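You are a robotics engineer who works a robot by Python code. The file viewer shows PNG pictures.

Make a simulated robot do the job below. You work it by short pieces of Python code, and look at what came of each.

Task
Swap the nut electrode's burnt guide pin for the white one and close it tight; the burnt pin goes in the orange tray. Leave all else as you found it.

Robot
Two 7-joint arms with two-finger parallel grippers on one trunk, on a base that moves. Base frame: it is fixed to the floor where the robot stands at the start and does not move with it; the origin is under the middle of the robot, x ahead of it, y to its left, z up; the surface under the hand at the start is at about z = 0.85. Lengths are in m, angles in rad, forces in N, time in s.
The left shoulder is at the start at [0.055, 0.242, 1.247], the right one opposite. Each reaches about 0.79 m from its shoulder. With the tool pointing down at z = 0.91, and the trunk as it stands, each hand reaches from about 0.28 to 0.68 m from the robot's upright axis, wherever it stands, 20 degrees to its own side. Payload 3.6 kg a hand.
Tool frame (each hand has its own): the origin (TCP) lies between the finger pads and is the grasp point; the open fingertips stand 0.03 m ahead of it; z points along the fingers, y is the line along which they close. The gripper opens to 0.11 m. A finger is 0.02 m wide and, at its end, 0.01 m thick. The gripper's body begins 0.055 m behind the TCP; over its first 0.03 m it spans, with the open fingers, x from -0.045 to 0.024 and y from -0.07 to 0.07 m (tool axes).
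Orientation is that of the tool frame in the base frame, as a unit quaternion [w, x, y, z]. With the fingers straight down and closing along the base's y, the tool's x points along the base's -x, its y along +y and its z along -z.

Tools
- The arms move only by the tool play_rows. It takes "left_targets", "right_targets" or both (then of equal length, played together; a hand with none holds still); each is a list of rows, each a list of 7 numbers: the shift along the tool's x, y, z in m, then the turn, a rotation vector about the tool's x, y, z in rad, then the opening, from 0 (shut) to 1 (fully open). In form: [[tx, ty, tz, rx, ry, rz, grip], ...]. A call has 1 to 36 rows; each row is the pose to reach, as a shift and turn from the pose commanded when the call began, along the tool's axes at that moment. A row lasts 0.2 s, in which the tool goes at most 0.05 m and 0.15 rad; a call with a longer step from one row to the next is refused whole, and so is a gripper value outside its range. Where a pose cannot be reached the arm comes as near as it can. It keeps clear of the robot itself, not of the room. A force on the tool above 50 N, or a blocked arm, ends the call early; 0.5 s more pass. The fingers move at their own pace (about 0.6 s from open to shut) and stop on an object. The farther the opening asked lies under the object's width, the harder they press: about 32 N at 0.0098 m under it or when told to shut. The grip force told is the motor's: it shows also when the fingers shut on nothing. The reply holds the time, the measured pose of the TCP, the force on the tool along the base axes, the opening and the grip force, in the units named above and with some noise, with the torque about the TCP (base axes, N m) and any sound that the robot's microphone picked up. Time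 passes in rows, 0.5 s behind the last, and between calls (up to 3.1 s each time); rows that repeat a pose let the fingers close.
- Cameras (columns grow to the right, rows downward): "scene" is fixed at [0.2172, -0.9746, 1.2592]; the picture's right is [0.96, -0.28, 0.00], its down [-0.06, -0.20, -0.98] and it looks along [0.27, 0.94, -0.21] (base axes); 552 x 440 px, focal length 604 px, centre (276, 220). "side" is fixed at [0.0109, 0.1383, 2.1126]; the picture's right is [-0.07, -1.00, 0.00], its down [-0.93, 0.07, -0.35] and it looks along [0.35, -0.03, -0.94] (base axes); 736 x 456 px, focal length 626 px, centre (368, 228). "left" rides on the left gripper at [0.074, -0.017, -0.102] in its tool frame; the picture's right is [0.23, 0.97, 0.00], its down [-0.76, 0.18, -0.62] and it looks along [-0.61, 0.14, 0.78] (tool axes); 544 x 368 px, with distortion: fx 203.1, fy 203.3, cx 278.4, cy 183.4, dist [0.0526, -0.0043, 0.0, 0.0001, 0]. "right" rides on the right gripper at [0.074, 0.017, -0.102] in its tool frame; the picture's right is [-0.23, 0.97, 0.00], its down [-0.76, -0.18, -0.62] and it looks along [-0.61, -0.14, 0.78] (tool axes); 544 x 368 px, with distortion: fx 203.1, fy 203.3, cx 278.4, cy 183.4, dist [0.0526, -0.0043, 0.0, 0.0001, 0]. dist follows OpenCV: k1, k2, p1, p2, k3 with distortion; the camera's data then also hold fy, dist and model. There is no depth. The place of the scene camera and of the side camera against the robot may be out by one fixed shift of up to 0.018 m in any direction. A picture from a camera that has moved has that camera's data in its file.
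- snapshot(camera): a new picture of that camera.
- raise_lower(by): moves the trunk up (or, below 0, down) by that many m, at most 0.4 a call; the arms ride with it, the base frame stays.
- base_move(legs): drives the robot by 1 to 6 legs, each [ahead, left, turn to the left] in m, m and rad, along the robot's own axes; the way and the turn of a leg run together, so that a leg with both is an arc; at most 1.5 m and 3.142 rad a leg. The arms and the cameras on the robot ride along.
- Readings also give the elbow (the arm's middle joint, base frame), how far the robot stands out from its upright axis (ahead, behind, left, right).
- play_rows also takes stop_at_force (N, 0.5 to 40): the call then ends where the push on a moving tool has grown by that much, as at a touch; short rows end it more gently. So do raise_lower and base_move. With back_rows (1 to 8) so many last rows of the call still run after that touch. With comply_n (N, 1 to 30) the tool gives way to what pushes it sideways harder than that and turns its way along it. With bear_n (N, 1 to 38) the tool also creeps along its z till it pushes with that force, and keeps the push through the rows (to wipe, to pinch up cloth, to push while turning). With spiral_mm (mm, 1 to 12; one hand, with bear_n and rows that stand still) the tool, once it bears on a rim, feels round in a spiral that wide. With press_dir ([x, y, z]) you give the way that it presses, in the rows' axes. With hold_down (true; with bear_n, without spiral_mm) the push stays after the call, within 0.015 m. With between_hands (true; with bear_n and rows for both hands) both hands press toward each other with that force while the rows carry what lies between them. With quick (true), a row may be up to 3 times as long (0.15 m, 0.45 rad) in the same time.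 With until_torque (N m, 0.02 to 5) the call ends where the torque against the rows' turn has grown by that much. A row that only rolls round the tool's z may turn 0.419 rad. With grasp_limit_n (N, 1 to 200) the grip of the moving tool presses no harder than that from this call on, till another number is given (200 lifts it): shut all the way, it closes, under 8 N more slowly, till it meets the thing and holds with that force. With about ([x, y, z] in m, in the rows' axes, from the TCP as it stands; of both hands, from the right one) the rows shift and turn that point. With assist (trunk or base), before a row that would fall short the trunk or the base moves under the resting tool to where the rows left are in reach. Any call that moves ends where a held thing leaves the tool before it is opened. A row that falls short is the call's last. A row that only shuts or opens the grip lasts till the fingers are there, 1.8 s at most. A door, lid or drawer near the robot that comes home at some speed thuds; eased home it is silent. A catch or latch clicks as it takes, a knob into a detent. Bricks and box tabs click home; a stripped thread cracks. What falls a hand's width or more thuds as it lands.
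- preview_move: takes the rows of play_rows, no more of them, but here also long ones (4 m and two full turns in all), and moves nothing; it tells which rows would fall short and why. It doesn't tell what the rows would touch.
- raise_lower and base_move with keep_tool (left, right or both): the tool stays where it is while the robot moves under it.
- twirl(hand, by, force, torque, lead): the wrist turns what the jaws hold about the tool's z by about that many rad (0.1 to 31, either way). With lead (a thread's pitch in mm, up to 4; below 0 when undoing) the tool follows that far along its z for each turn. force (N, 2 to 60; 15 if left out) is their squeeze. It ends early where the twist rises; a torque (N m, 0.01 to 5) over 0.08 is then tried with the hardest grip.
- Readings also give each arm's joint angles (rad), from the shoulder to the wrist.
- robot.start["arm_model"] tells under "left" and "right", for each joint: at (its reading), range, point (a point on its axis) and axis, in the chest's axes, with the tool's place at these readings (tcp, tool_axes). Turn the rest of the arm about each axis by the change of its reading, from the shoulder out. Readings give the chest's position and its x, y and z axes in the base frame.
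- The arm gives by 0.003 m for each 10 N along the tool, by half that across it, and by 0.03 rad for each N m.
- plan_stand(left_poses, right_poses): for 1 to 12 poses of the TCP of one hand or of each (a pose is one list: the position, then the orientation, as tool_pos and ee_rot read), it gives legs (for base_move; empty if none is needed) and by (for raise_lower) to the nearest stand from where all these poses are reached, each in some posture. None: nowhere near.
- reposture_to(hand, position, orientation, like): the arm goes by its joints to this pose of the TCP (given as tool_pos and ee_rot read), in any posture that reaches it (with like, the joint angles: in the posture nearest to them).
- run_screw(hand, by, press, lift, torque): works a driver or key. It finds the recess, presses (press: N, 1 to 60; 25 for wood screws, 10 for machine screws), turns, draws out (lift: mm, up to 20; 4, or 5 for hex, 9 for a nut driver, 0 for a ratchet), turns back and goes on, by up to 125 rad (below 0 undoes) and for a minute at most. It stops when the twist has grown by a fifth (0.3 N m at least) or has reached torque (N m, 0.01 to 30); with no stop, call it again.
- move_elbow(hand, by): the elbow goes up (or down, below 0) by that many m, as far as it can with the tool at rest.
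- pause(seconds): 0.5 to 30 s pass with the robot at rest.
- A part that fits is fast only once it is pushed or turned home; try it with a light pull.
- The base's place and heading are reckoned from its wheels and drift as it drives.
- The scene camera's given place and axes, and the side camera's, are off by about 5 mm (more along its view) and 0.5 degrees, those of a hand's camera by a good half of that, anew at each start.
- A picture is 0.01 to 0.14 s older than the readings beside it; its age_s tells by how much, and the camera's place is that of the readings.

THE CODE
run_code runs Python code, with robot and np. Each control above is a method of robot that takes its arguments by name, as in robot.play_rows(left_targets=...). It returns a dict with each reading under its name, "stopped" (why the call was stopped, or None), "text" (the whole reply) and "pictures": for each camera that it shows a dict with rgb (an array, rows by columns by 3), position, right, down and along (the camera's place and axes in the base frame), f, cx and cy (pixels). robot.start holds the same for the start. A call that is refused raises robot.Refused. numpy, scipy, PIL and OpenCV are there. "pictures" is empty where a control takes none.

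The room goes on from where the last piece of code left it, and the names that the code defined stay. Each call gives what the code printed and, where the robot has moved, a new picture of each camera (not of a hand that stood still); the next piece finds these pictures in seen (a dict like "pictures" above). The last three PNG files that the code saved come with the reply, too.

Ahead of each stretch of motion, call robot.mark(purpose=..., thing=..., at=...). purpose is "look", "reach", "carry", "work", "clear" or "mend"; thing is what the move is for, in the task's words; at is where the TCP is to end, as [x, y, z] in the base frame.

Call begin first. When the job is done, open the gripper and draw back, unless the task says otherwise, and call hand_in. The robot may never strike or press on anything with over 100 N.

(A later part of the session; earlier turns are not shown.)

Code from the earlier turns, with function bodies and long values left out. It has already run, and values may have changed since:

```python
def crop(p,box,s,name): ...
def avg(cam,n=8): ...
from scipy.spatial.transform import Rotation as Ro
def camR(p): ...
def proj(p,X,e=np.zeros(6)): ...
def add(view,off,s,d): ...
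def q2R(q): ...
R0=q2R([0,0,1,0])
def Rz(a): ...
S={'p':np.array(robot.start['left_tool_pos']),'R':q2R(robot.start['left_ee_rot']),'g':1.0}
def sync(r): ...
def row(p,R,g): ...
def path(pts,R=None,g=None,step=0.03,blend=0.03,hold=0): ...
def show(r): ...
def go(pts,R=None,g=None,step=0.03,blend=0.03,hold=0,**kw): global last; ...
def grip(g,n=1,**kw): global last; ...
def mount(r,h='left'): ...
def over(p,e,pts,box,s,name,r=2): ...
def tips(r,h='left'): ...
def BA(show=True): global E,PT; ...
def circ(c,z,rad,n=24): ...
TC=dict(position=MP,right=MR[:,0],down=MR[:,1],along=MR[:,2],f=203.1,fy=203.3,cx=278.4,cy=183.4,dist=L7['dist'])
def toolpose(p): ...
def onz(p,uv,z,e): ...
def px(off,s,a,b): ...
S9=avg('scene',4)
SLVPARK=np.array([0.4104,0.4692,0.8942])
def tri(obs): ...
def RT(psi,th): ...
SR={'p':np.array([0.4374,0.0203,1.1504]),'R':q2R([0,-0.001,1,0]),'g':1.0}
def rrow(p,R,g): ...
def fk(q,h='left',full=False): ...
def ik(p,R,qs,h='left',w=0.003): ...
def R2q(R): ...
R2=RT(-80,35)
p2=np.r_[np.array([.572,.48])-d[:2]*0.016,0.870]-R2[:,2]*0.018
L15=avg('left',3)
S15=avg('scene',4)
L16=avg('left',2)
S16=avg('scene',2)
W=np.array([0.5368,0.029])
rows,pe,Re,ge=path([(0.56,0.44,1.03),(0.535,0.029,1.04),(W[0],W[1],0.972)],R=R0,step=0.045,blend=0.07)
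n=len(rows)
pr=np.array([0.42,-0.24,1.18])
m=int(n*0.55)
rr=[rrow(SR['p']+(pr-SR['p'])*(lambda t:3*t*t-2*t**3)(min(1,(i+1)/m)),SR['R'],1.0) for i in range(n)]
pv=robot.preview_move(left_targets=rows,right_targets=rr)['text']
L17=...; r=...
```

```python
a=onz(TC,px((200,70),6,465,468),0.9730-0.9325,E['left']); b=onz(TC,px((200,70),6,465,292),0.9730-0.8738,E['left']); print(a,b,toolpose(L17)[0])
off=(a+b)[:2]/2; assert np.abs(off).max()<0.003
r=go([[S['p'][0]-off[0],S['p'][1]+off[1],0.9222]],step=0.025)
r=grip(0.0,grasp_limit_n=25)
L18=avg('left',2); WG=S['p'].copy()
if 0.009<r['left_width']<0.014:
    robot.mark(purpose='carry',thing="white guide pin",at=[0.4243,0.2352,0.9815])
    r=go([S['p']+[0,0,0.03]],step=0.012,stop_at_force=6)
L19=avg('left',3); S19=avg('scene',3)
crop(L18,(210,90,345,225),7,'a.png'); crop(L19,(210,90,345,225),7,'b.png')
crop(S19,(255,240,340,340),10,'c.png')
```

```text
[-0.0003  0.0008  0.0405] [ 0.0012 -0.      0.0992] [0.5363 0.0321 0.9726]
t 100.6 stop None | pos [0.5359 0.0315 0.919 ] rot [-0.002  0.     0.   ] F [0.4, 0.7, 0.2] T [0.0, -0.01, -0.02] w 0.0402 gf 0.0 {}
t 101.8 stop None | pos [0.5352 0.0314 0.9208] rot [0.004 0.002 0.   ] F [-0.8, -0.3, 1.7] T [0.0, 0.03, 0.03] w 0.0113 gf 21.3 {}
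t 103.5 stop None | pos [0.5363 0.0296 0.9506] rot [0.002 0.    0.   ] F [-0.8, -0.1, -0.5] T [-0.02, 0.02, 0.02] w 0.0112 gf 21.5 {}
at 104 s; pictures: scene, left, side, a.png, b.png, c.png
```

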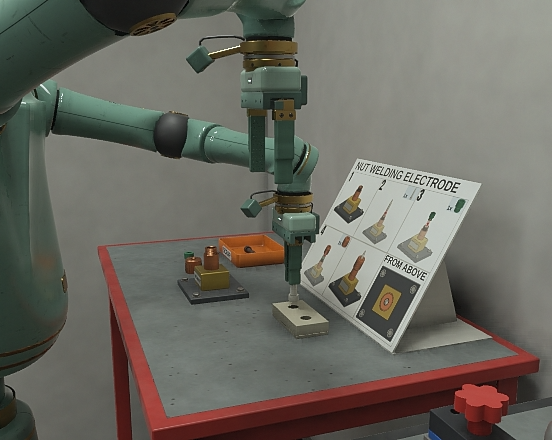

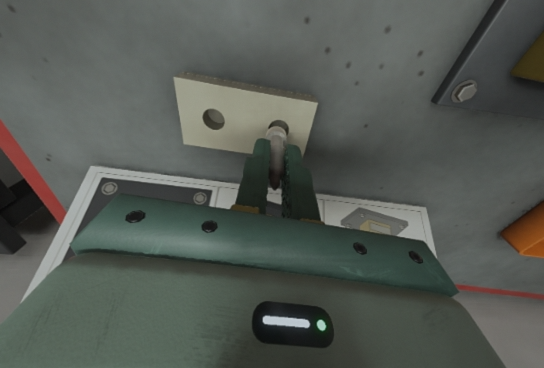

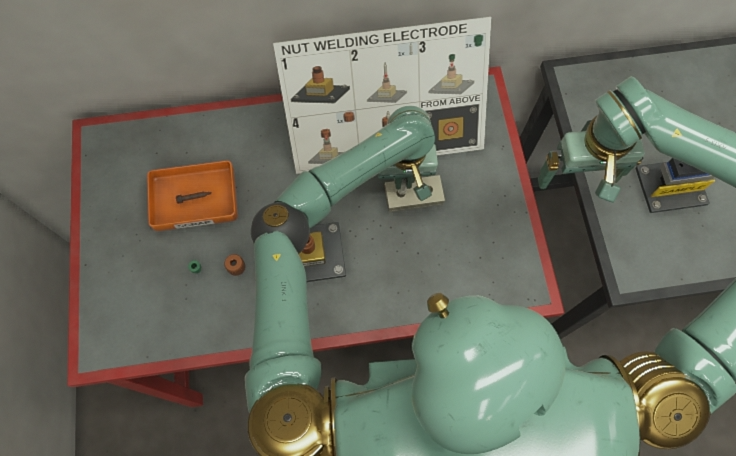

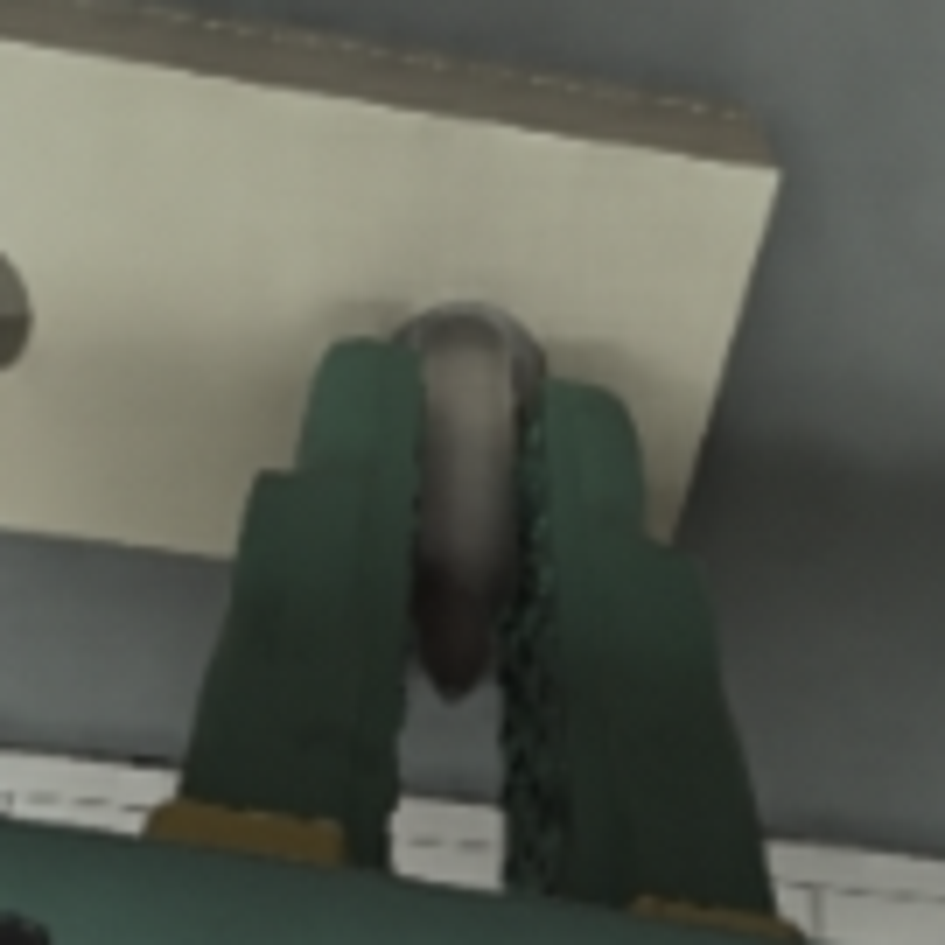

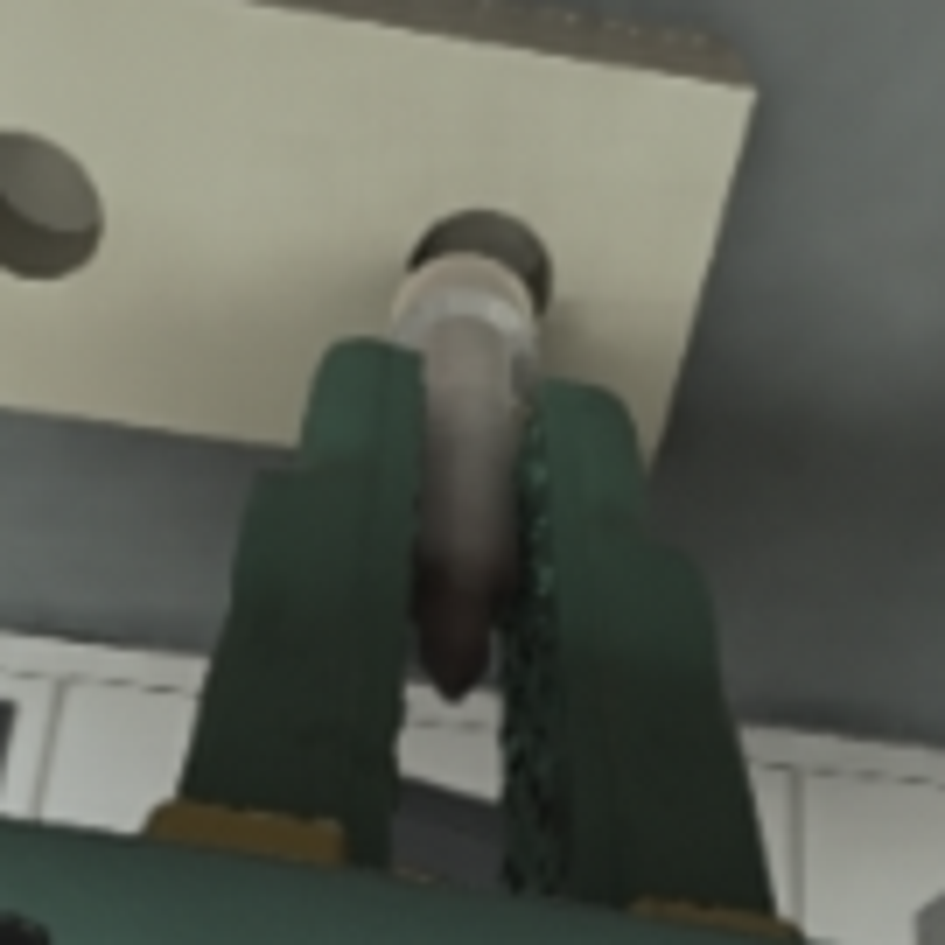

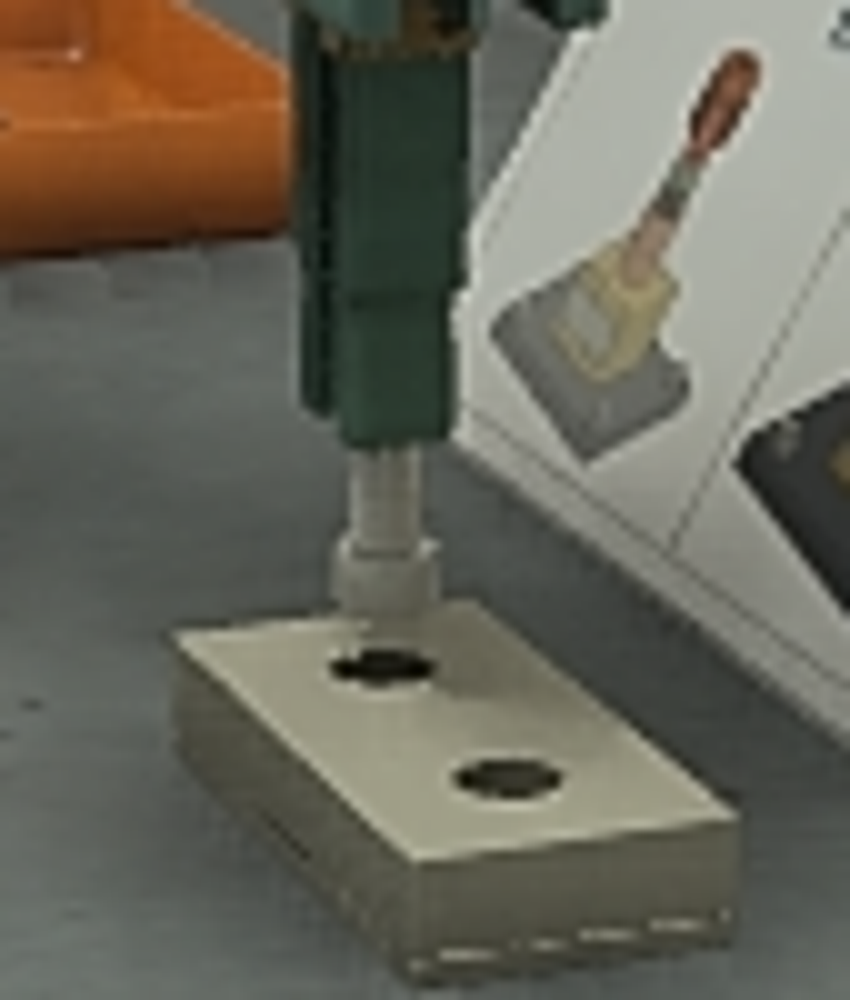

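```python
r=go([(0.525,0.05,1.05),(0.4245,0.2345,1.055),(0.4245,0.2345,1.016)],R=R0,step=0.04,blend=0.06)
L20=avg('left',4); S20=avg('scene',6); R20=avg('right',3)
print(toolpose(L20)[0])
crop(L20,(245,90,310,160),14,'a.png')
crop(S20,(190,215,235,270),18,'c.png')
```

```text
t 106.5 stop None | pos [0.4249 0.2359 1.0149] rot [0.004 0.002 0.   ] F [-0.3, 0.7, -0.7] T [-0.02, 0.0, -0.03] w 0.0112 gf 21.3 {}
[0.4262 0.2374 1.0161]
at 107 s; pictures: scene, left, side, a.png, c.png
```

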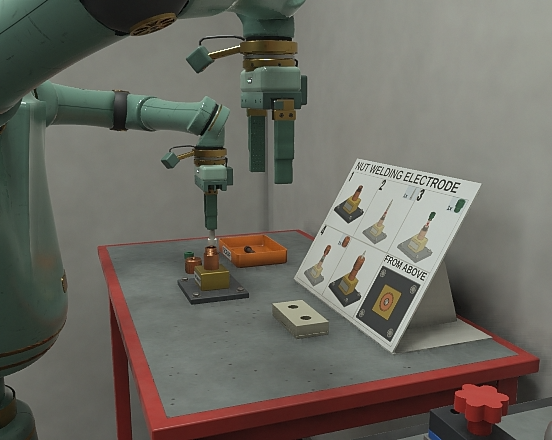

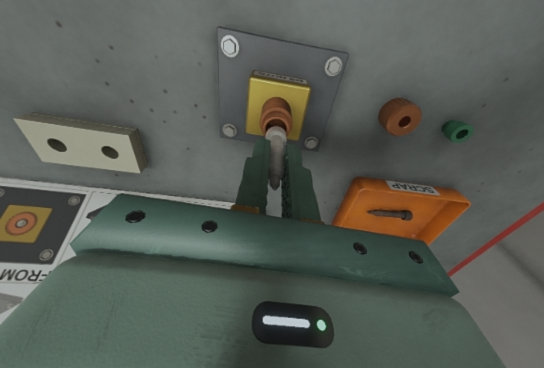

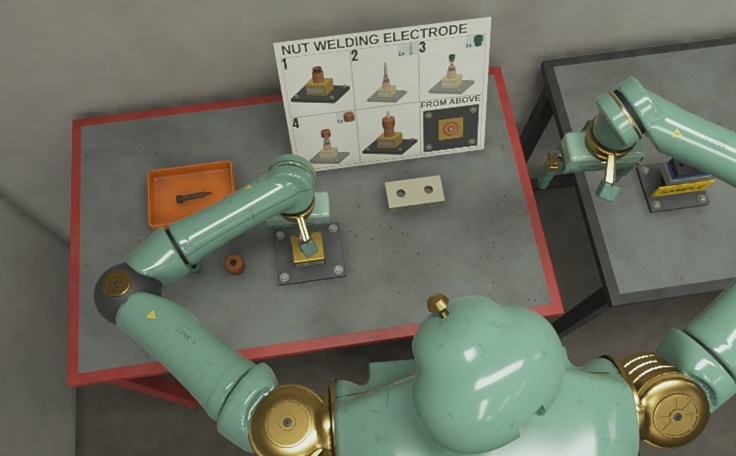

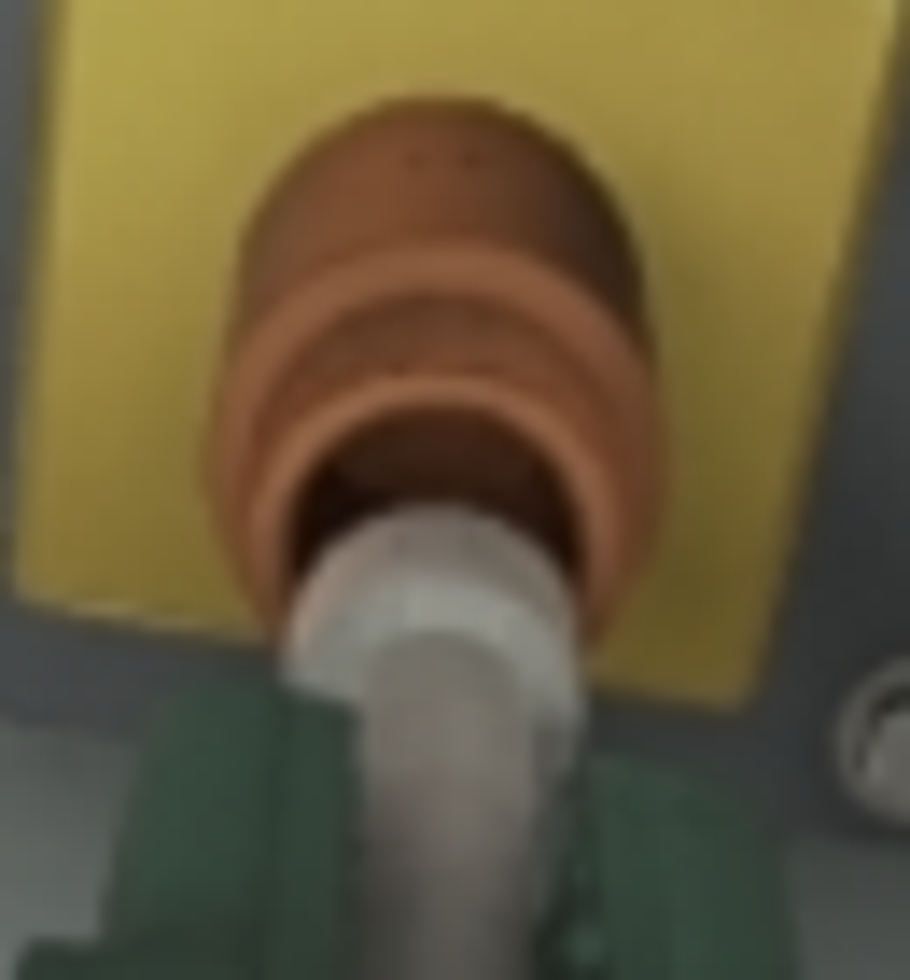

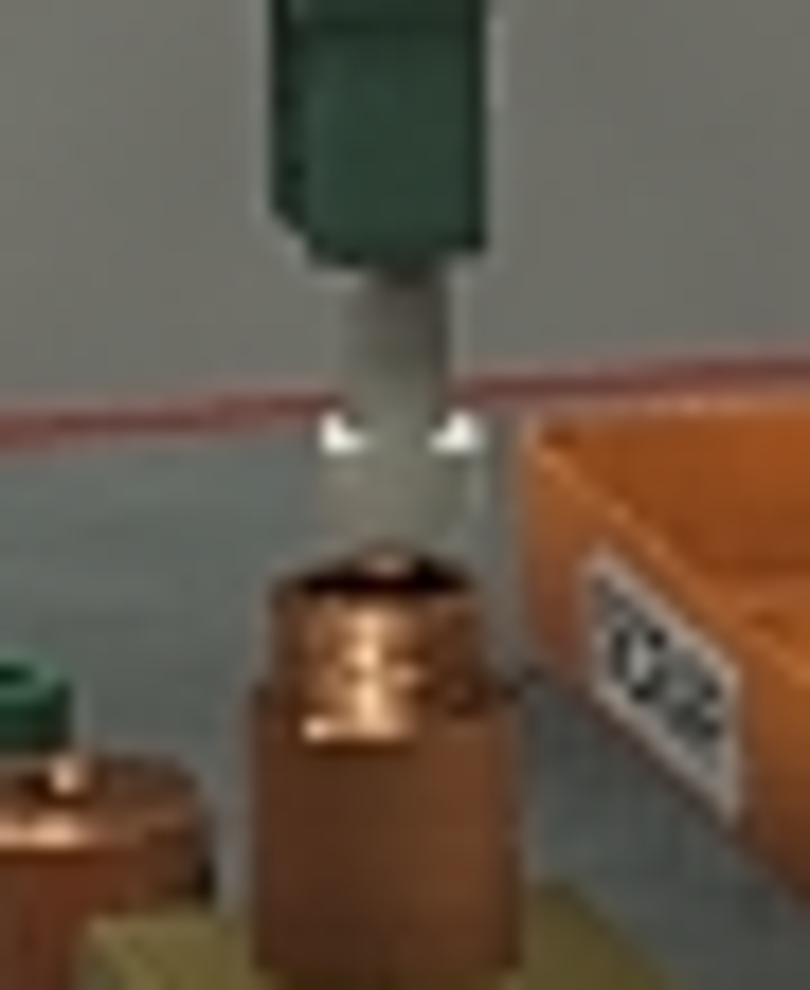

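```python
r=go([S['p']+[-0.0028,-0.0006,-0.004]],step=0.003,stop_at_force=3)
L21=avg('left',4); S21=avg('scene',6)
print(toolpose(L21)[0])
crop(L21,(245,90,310,160),14,'a.png')
crop(S21,(190,215,235,270),18,'c.png')
```

```text
t 107.6 stop None | pos [0.4229 0.2347 1.0117] rot [0.004 0.    0.   ] F [-0.1, -0.8, -0.4] T [0.0, -0.01, 0.0] w 0.0112 gf 21.8 {}
[0.4215 0.2343 1.0121]
at 108 s; pictures: scene, left, side, a.png, c.png
```

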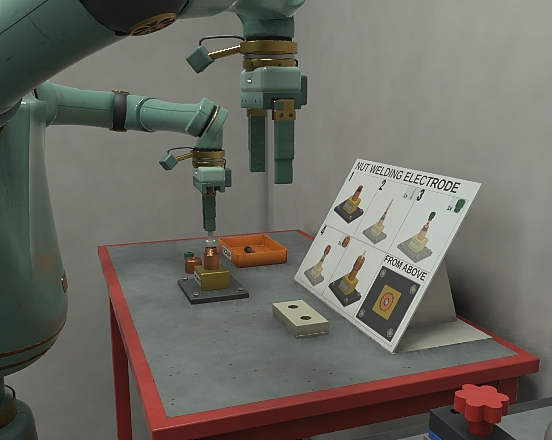

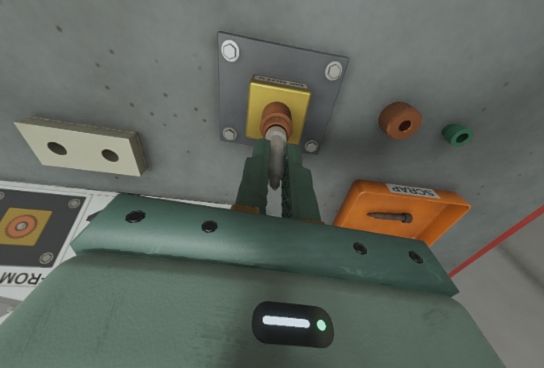

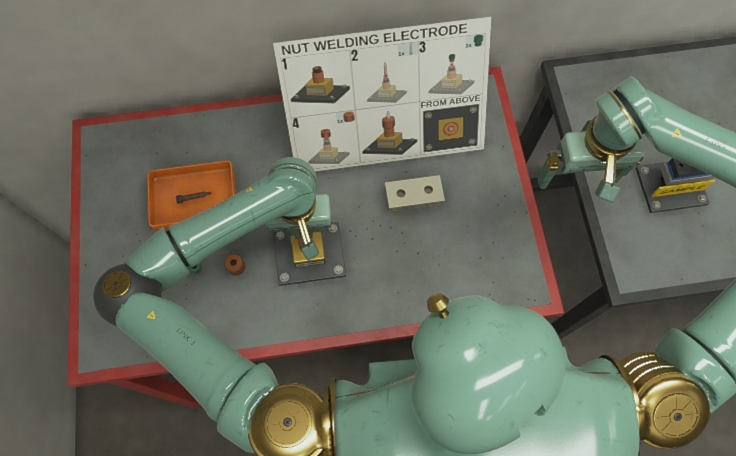

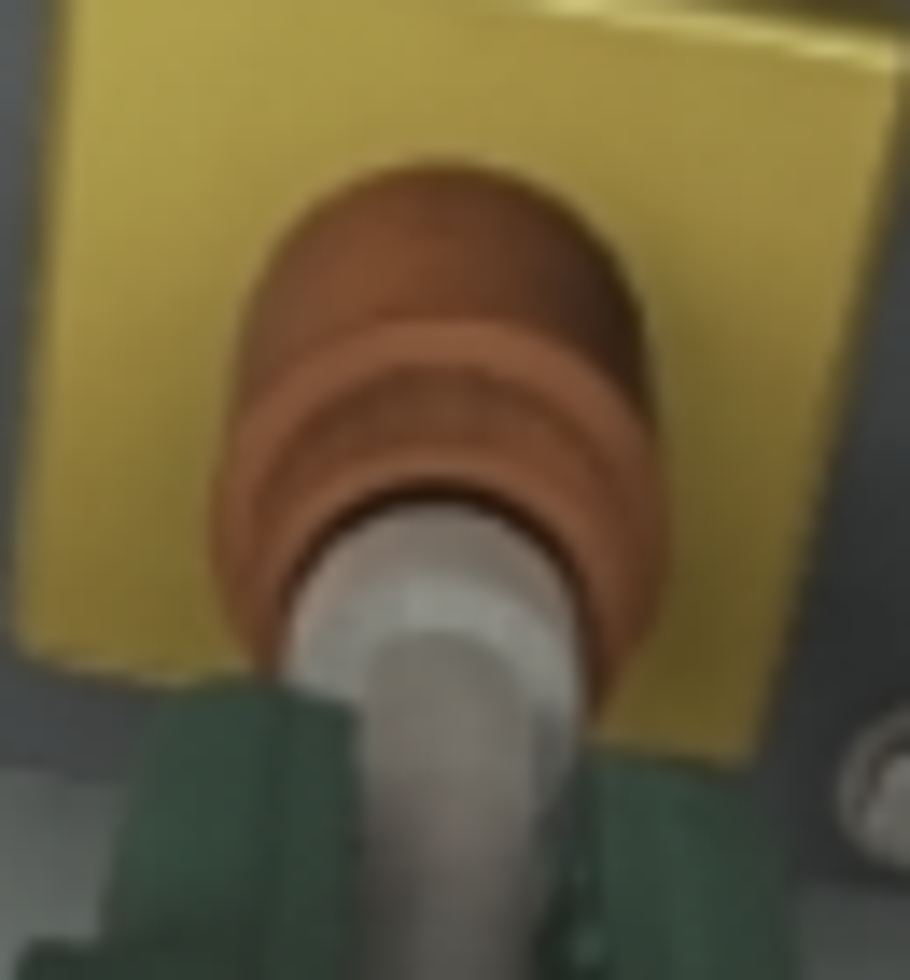

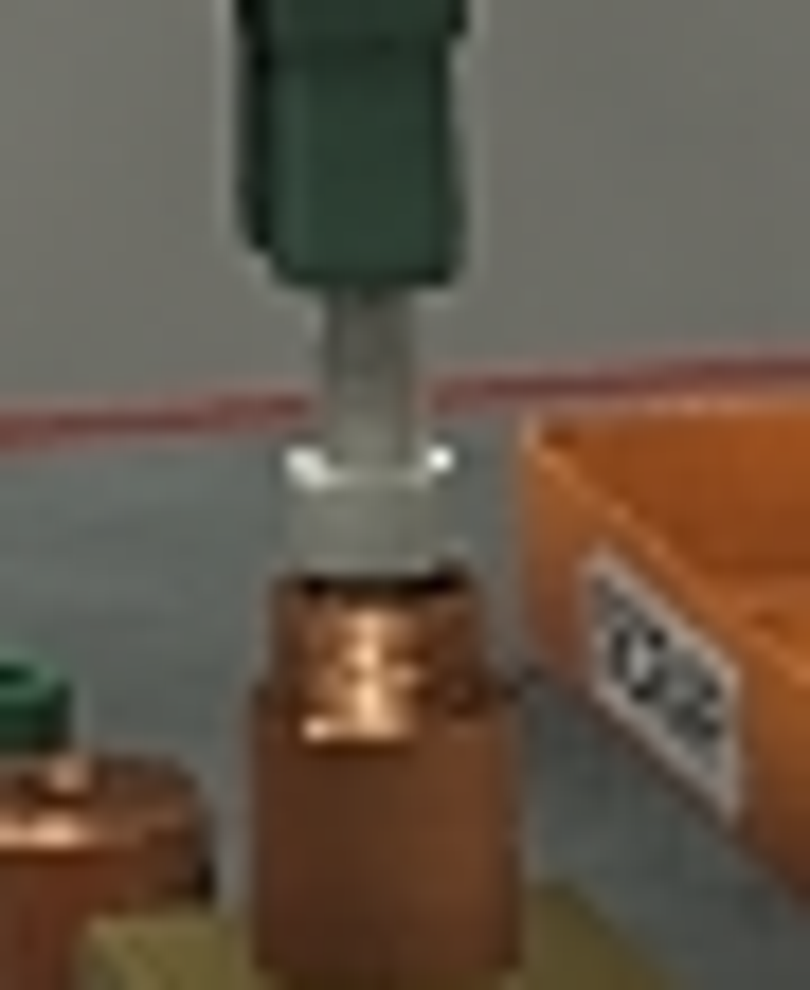

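```python
p0=S['p'].copy()
r=go([p0+[0.0003,0.0001,-0.002],[p0[0]+0.0003,p0[1]+0.0001,0.9765]],step=0.004,stop_at_force=4)
print(r['text'])
L22=avg('left',3); S22=avg('scene',4)
crop(L22,(210,90,345,225),7,'a.png')
crop(S22,(190,215,235,270),18,'c.png')
```

```text
t 110.8 stop stopped in row 14 (left hand): the force on the tool changed by as much as was asked; the commanded pose now lies on the row's line, as far along as the tool got | pos [0.4226 0.2342 0.9803] rot [0.004 0.    0.   ] F [0.4, -0.2, -1.1] T [0.02, 0.03, -0.01] w 0.0112 gf 21.7 {}
t: 110.8
left_tool_pos: [0.4226, 0.2342, 0.9803]
left_ee_rot: [0.0, 0.0, 1.0, 0.002]
left_contact_force: [0.4, -0.2, -1.1]
left_torque: [0.02, 0.03, -0.01]
left_width: 0.0112
left_grasp_force: 21.7
left_joint angles: [1.435, 0.922, -1.531, 1.993, 1.95, -1.812, 1.644]
left_elbow: [0.2611, 0.4719, 1.1996]
right_tool_pos: [0.4187, -0.2389, 1.1796]
right_ee_rot: [0.0, -0.001, 1.0, 0.0]
right_contact_force: [-0.7, -0.7, 0.1]
right_torque: [0.01, 0.0, 0.03]
right_width: 0.11
right_grasp_force: 0.0
right_joint angles: [2.178, 0.906, -1.794, 1.957, -1.873, 1.991, -2.773]
right_elbow: [0.245, -0.471, 1.3485]
left joints allow a turn about the tool's z of: [5.061, -1.396]
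trunk travel left (down, up): [-0.361, 0.402]
robot x, y, heading: [0.0004, -0.0008, -0.004]
stands out: [0.478, 0.273, 0.537, 0.539]
chest position: [0.0363, 0.0002, 1.2463]
chest axes: [[0.9951, -0.0001, -0.0987], [0.0001, 1.0, -0.0001], [0.0987, 0.0001, 0.9951]]
stopped in row 14 (left hand): the force on the tool changed by as much as was asked; the commanded pose now lies on the row's line, as far along as the tool got
at 111 s; pictures: scene, left, side, a.png, c.png
```

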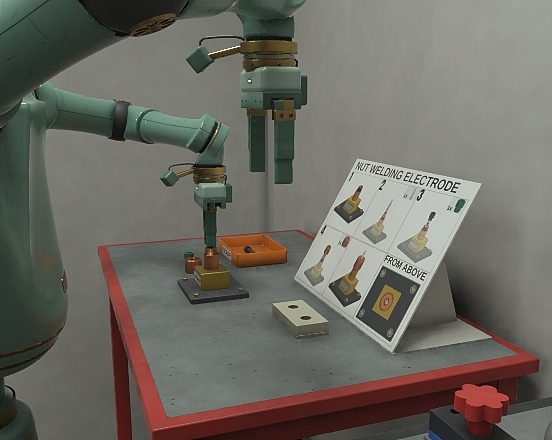

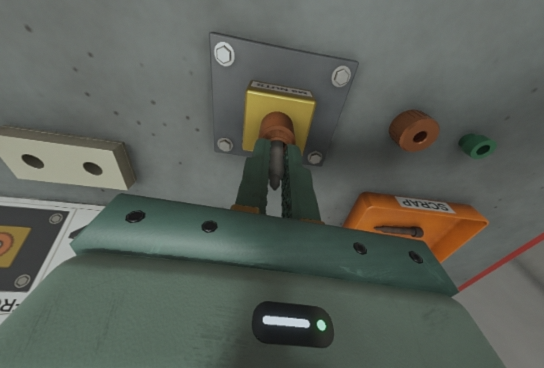

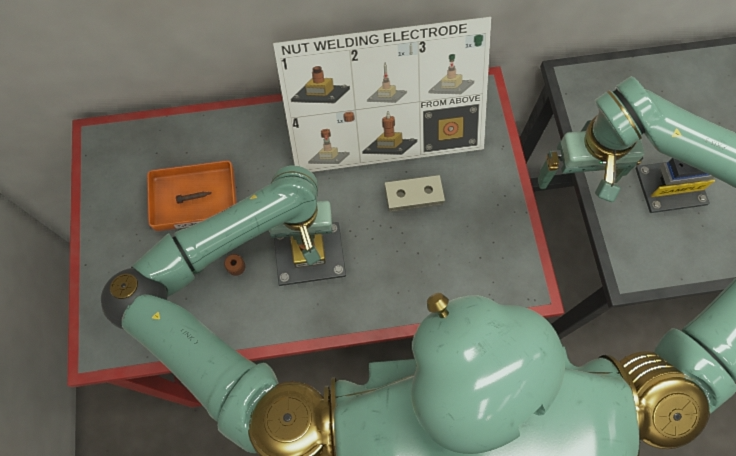

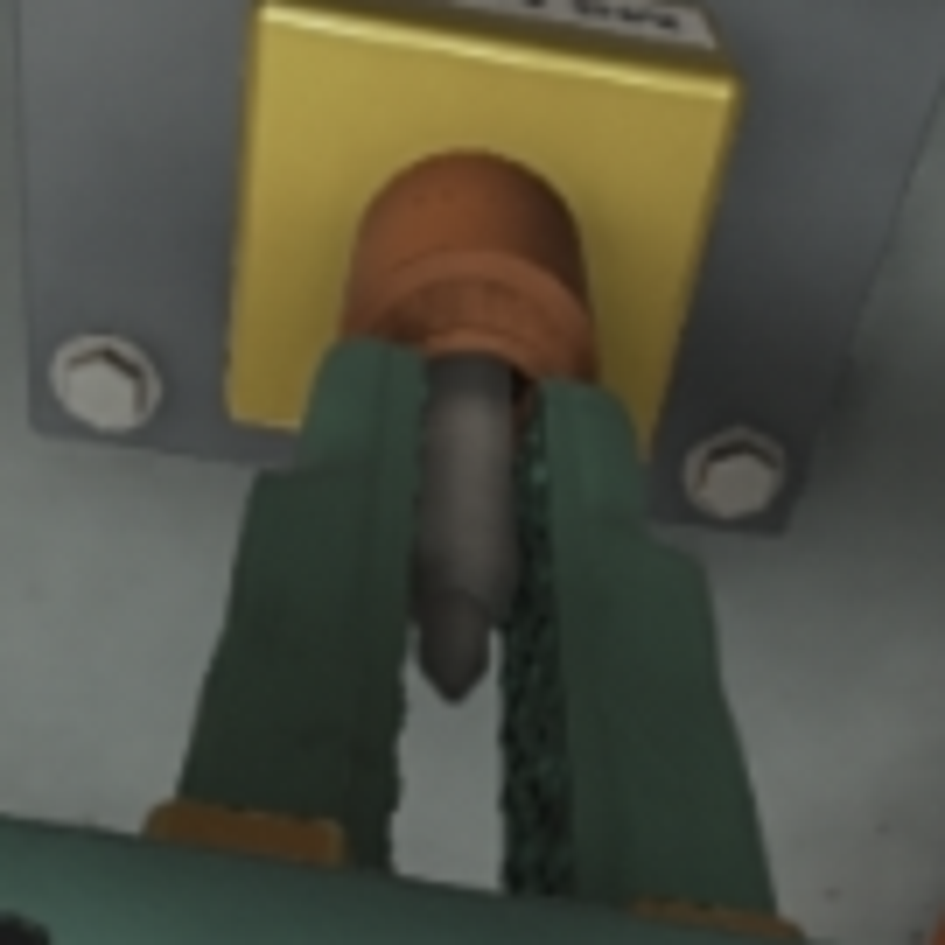

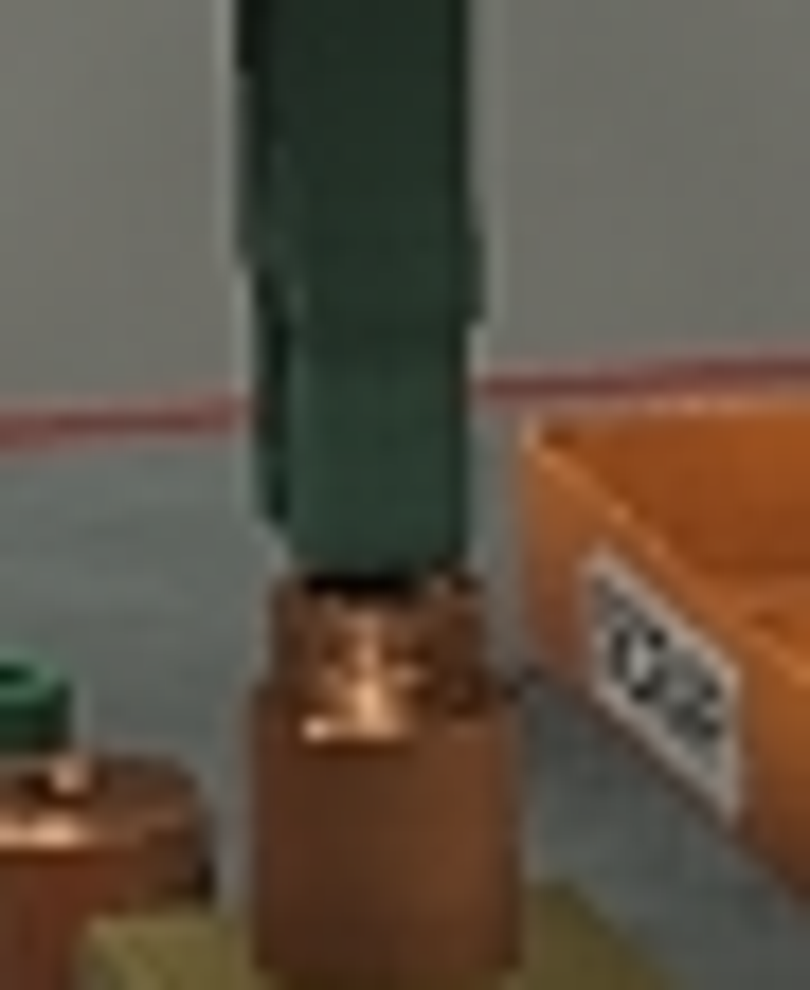

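```python
S['p']=np.array([0.4226,0.2343,0.9803]); S['R']=Ro.from_rotvec([.003,0,0]).as_matrix()@R0
robot.mark(purpose='clear',thing="white guide pin",at=[0.4226,0.2343,1.03])
r=grip(0.42)
robot.mark(purpose='reach',thing="green sleeve",at=[float(x) for x in SLVPARK])
r=go([(0.4226,0.2343,1.06),(0.41,0.469,1.02),(0.41,0.469,0.8945)],R=R0,step=0.045,blend=0.05)
L23=avg('left',3); S23=avg('scene',6)
crop(L23,(210,90,345,225),7,'a.png')
crop(np.hstack([S23['rgb'][215:270,195:228],S9['rgb'][215:270,195:228]]),(0,0,66,55),16,'c.png')
```

```text
t 111.4 stop None | pos [0.423  0.2334 0.9793] rot [0.004 0.002 0.   ] F [-0.5, -0.7, -0.5] T [0.04, 0.04, -0.01] w 0.046 gf 0.1 {}
t 114.5 stop None | pos [0.4101 0.469  0.8919] rot [0. 0. 0.] F [0.7, 0.0, -0.6] T [0.02, 0.0, 0.04] w 0.046 gf 0.0 {}
at 115 s; pictures: scene, left, side, a.png, c.png
```

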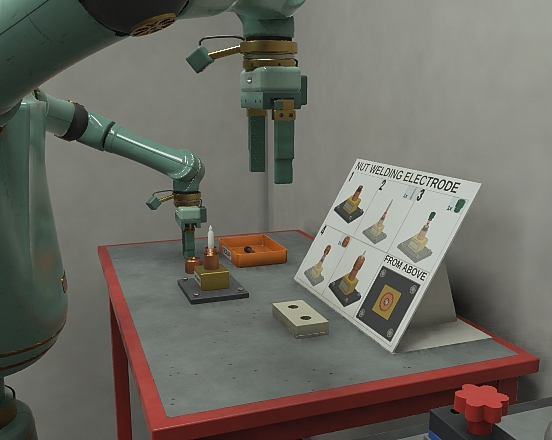

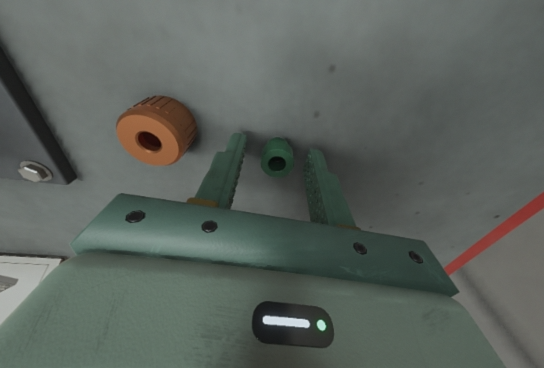

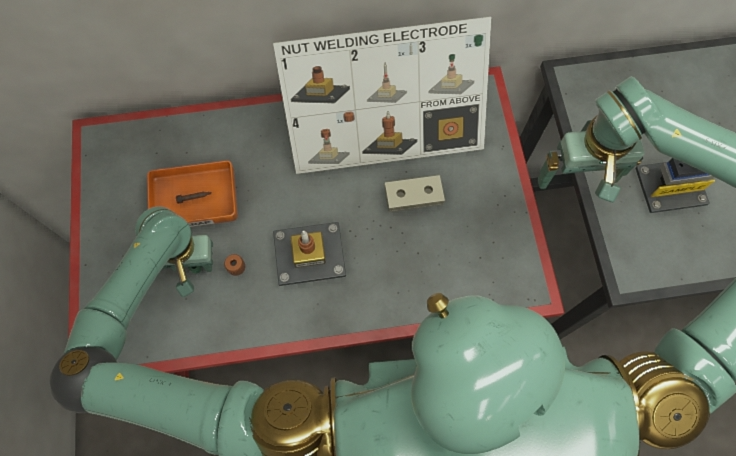

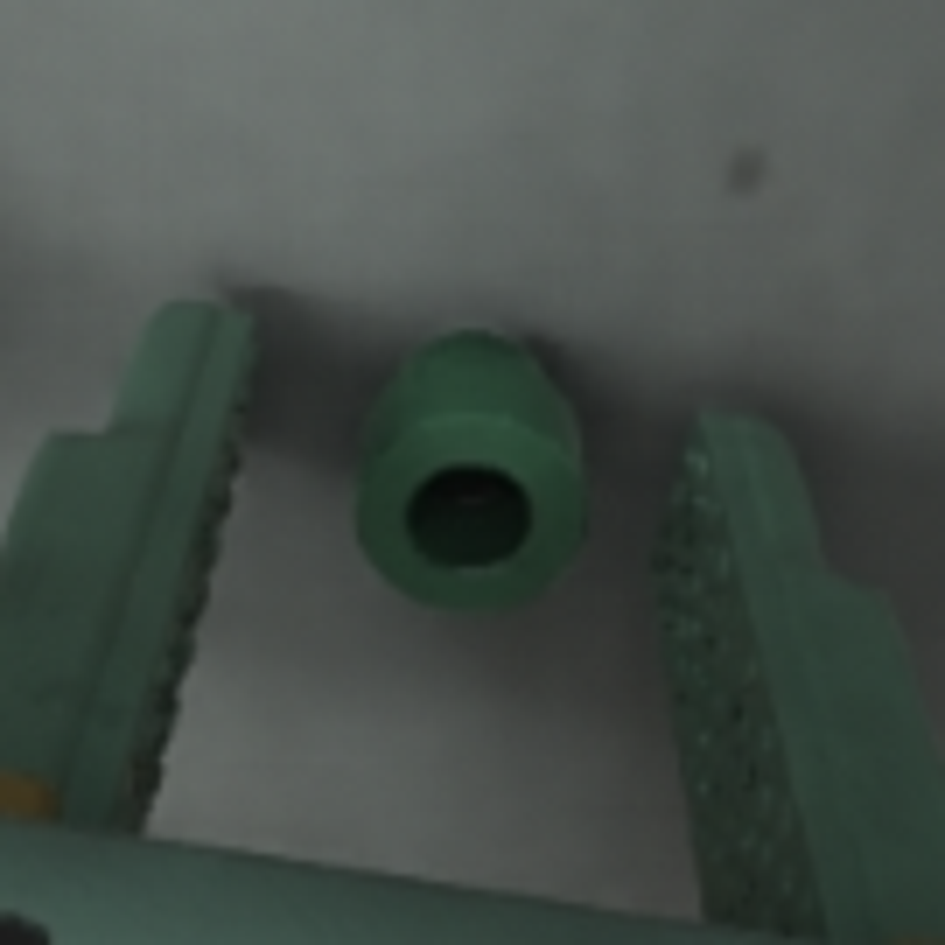

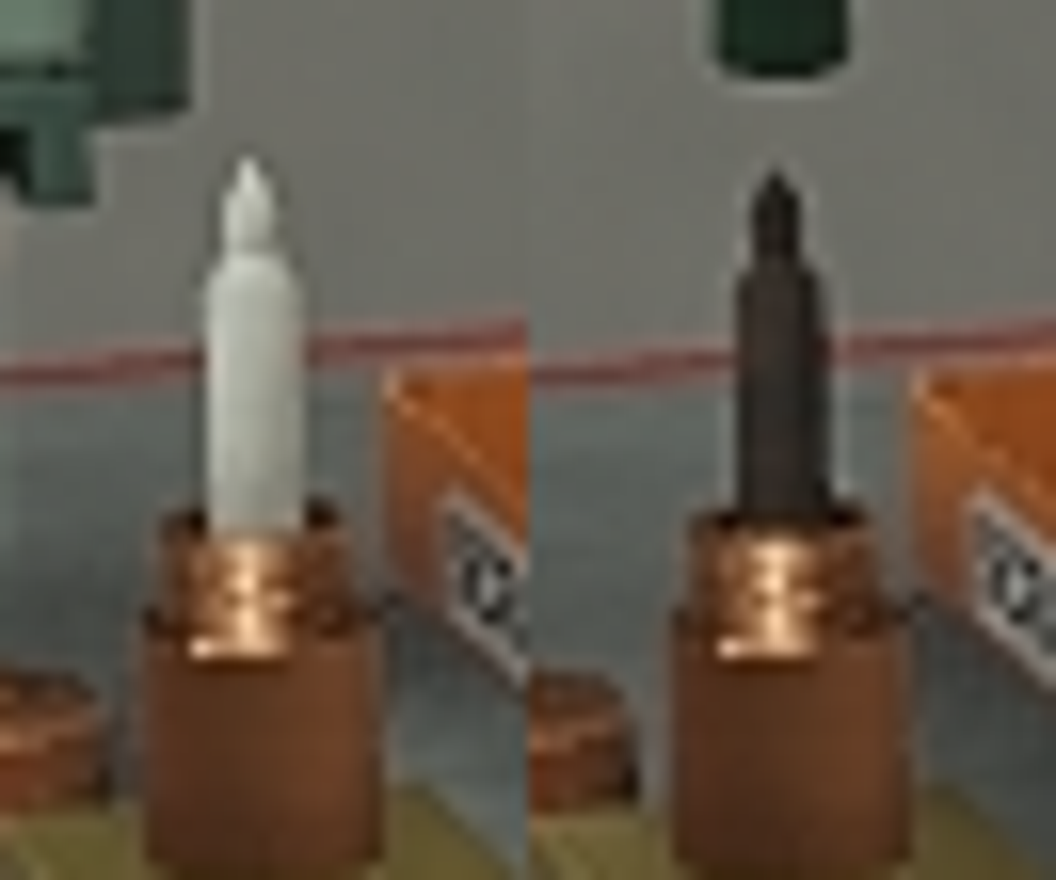

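```python
r=go([S['p']+[0.0004,0.0005,0.0018]],g=0.0,hold=4,grasp_limit_n=20)
L24=avg('left',2)
if 0.02<r['left_width']<0.027:
    robot.mark(purpose='carry',thing="green sleeve",at=[0.4235,0.2345,0.9765])
    r=go([(0.4104,0.4695,1.05),(0.4232,0.2343,1.078),(0.4232,0.2343,1.039)],R=R0,step=0.04,blend=0.07)
L25=avg('left',4); S25=avg('scene',6)
print(toolpose(L25)[0])
crop(L24,(210,90,345,225),7,'a.png')
crop(L25,(210,70,345,205),7,'b.png')
crop(S25,(190,205,235,260),18,'c.png')
```

```text
t 116.7 stop None | pos [0.4105 0.4694 0.8953] rot [0. 0. 0.] F [0.4, -0.6, -0.7] T [-0.01, 0.0, -0.01] w 0.0233 gf 18.2 {}
t 120.0 stop None | pos [0.4234 0.235  1.0383] rot [0. 0. 0.] F [-0.4, 0.0, -0.8] T [-0.03, -0.01, 0.02] w 0.0233 gf 18.6 {}
[0.421  0.2362 1.0385]
at 120 s; pictures: scene, left, side, a.png, b.png, c.png
```

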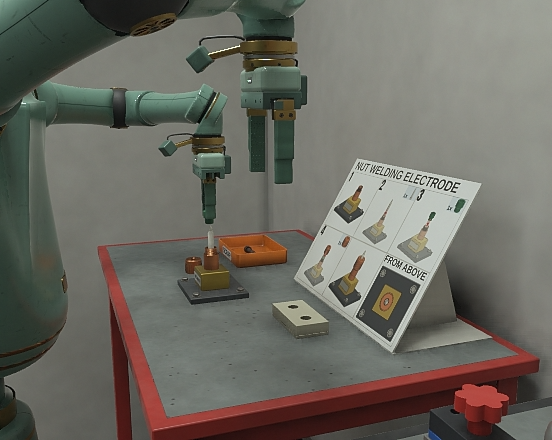

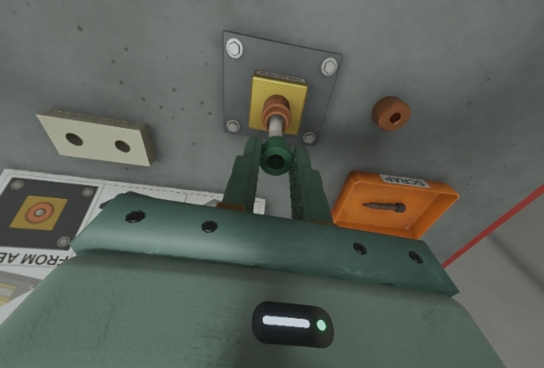

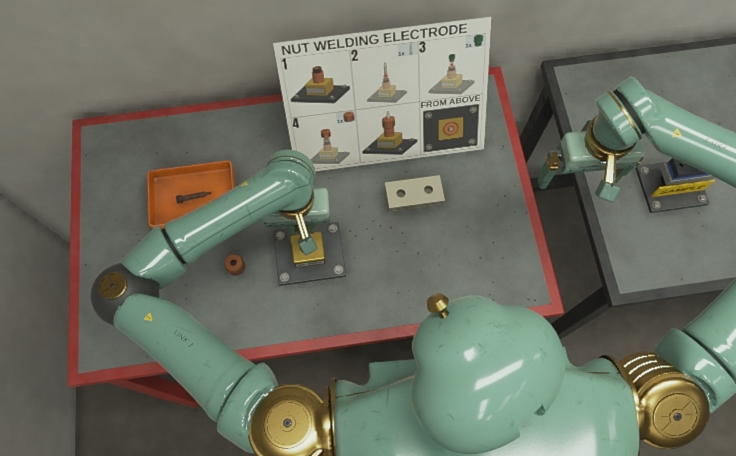

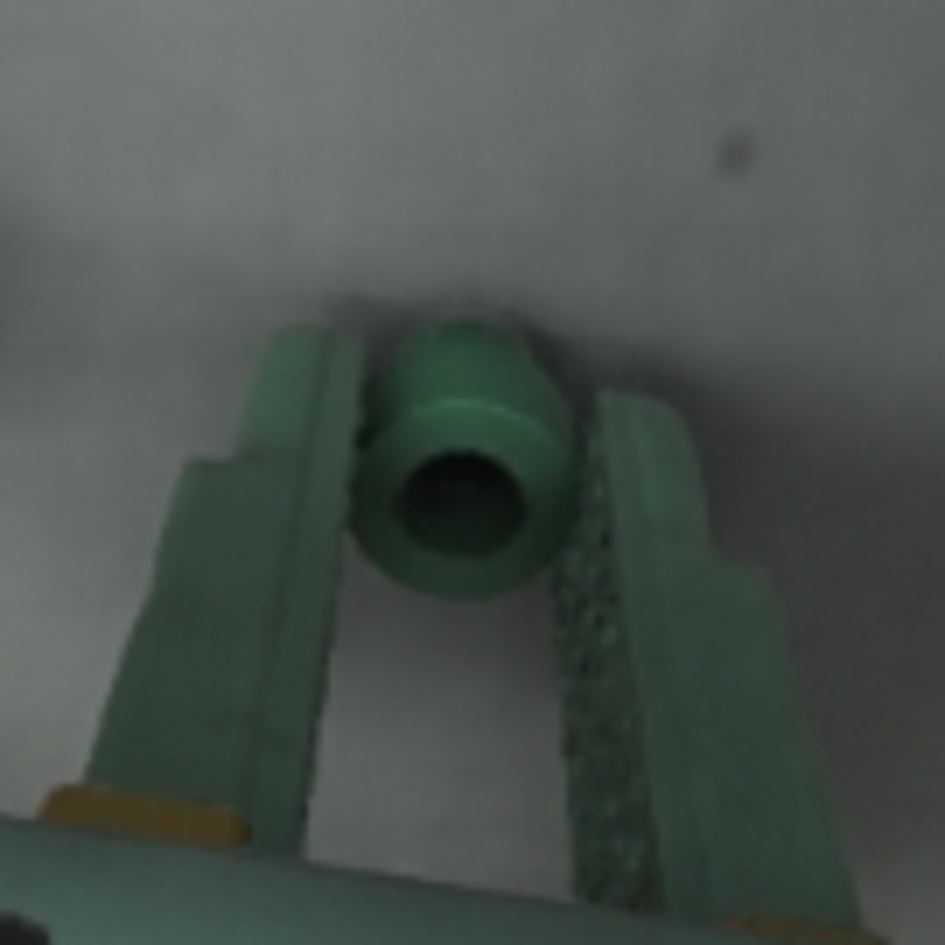

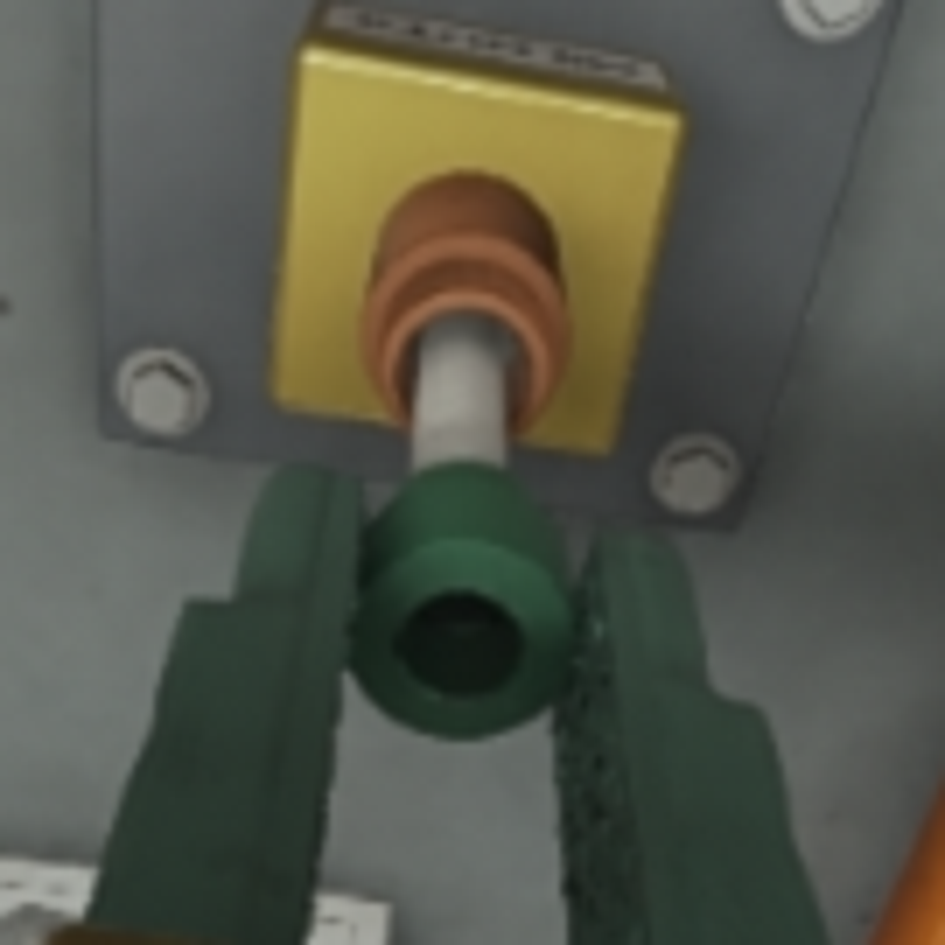

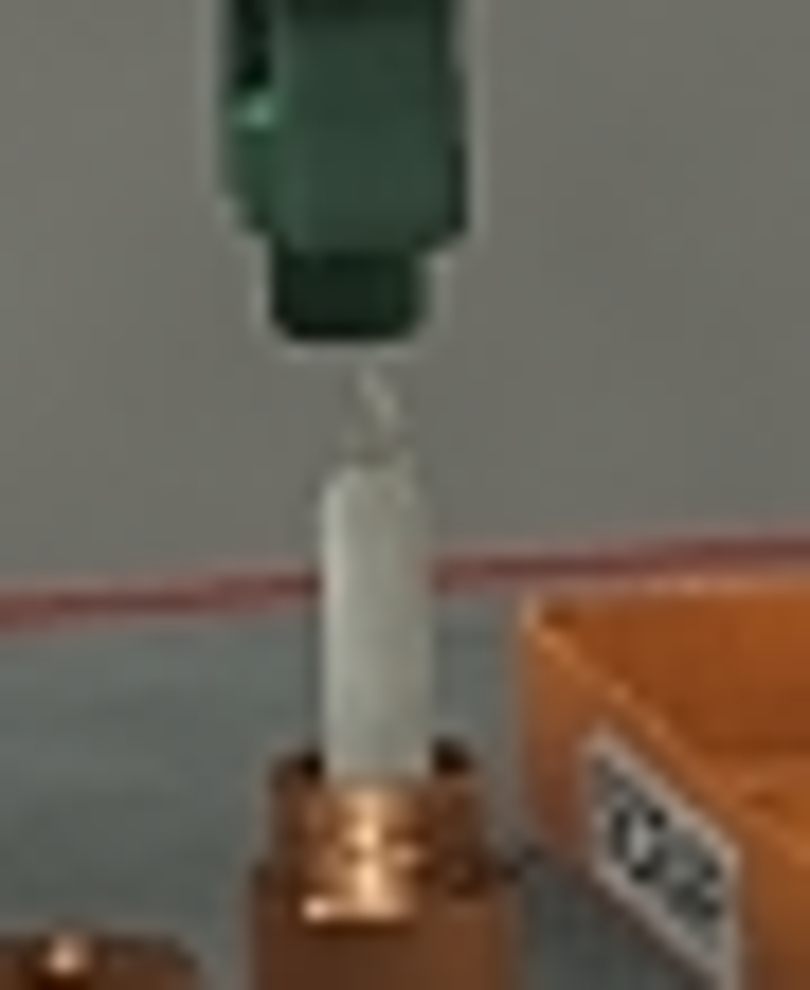

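```python
r=go([S['p']+[0.0022,0.0,-0.010]],step=0.004,stop_at_force=3)
L26=avg('left',4); S26=avg('scene',6)
print(toolpose(L26)[0])
crop(L26,(235,90,320,185),11,'b.png')
crop(S26,(190,205,235,260),18,'c.png')
```

```text
t 121.2 stop None | pos [0.4244 0.2341 1.0288] rot [0. 0. 0.] F [-1.0, 0.6, 0.0] T [-0.02, -0.01, -0.02] w 0.0233 gf 19.1 {}
[0.4241 0.2353 1.0295]
at 121 s; pictures: scene, left, side, b.png, c.png
```

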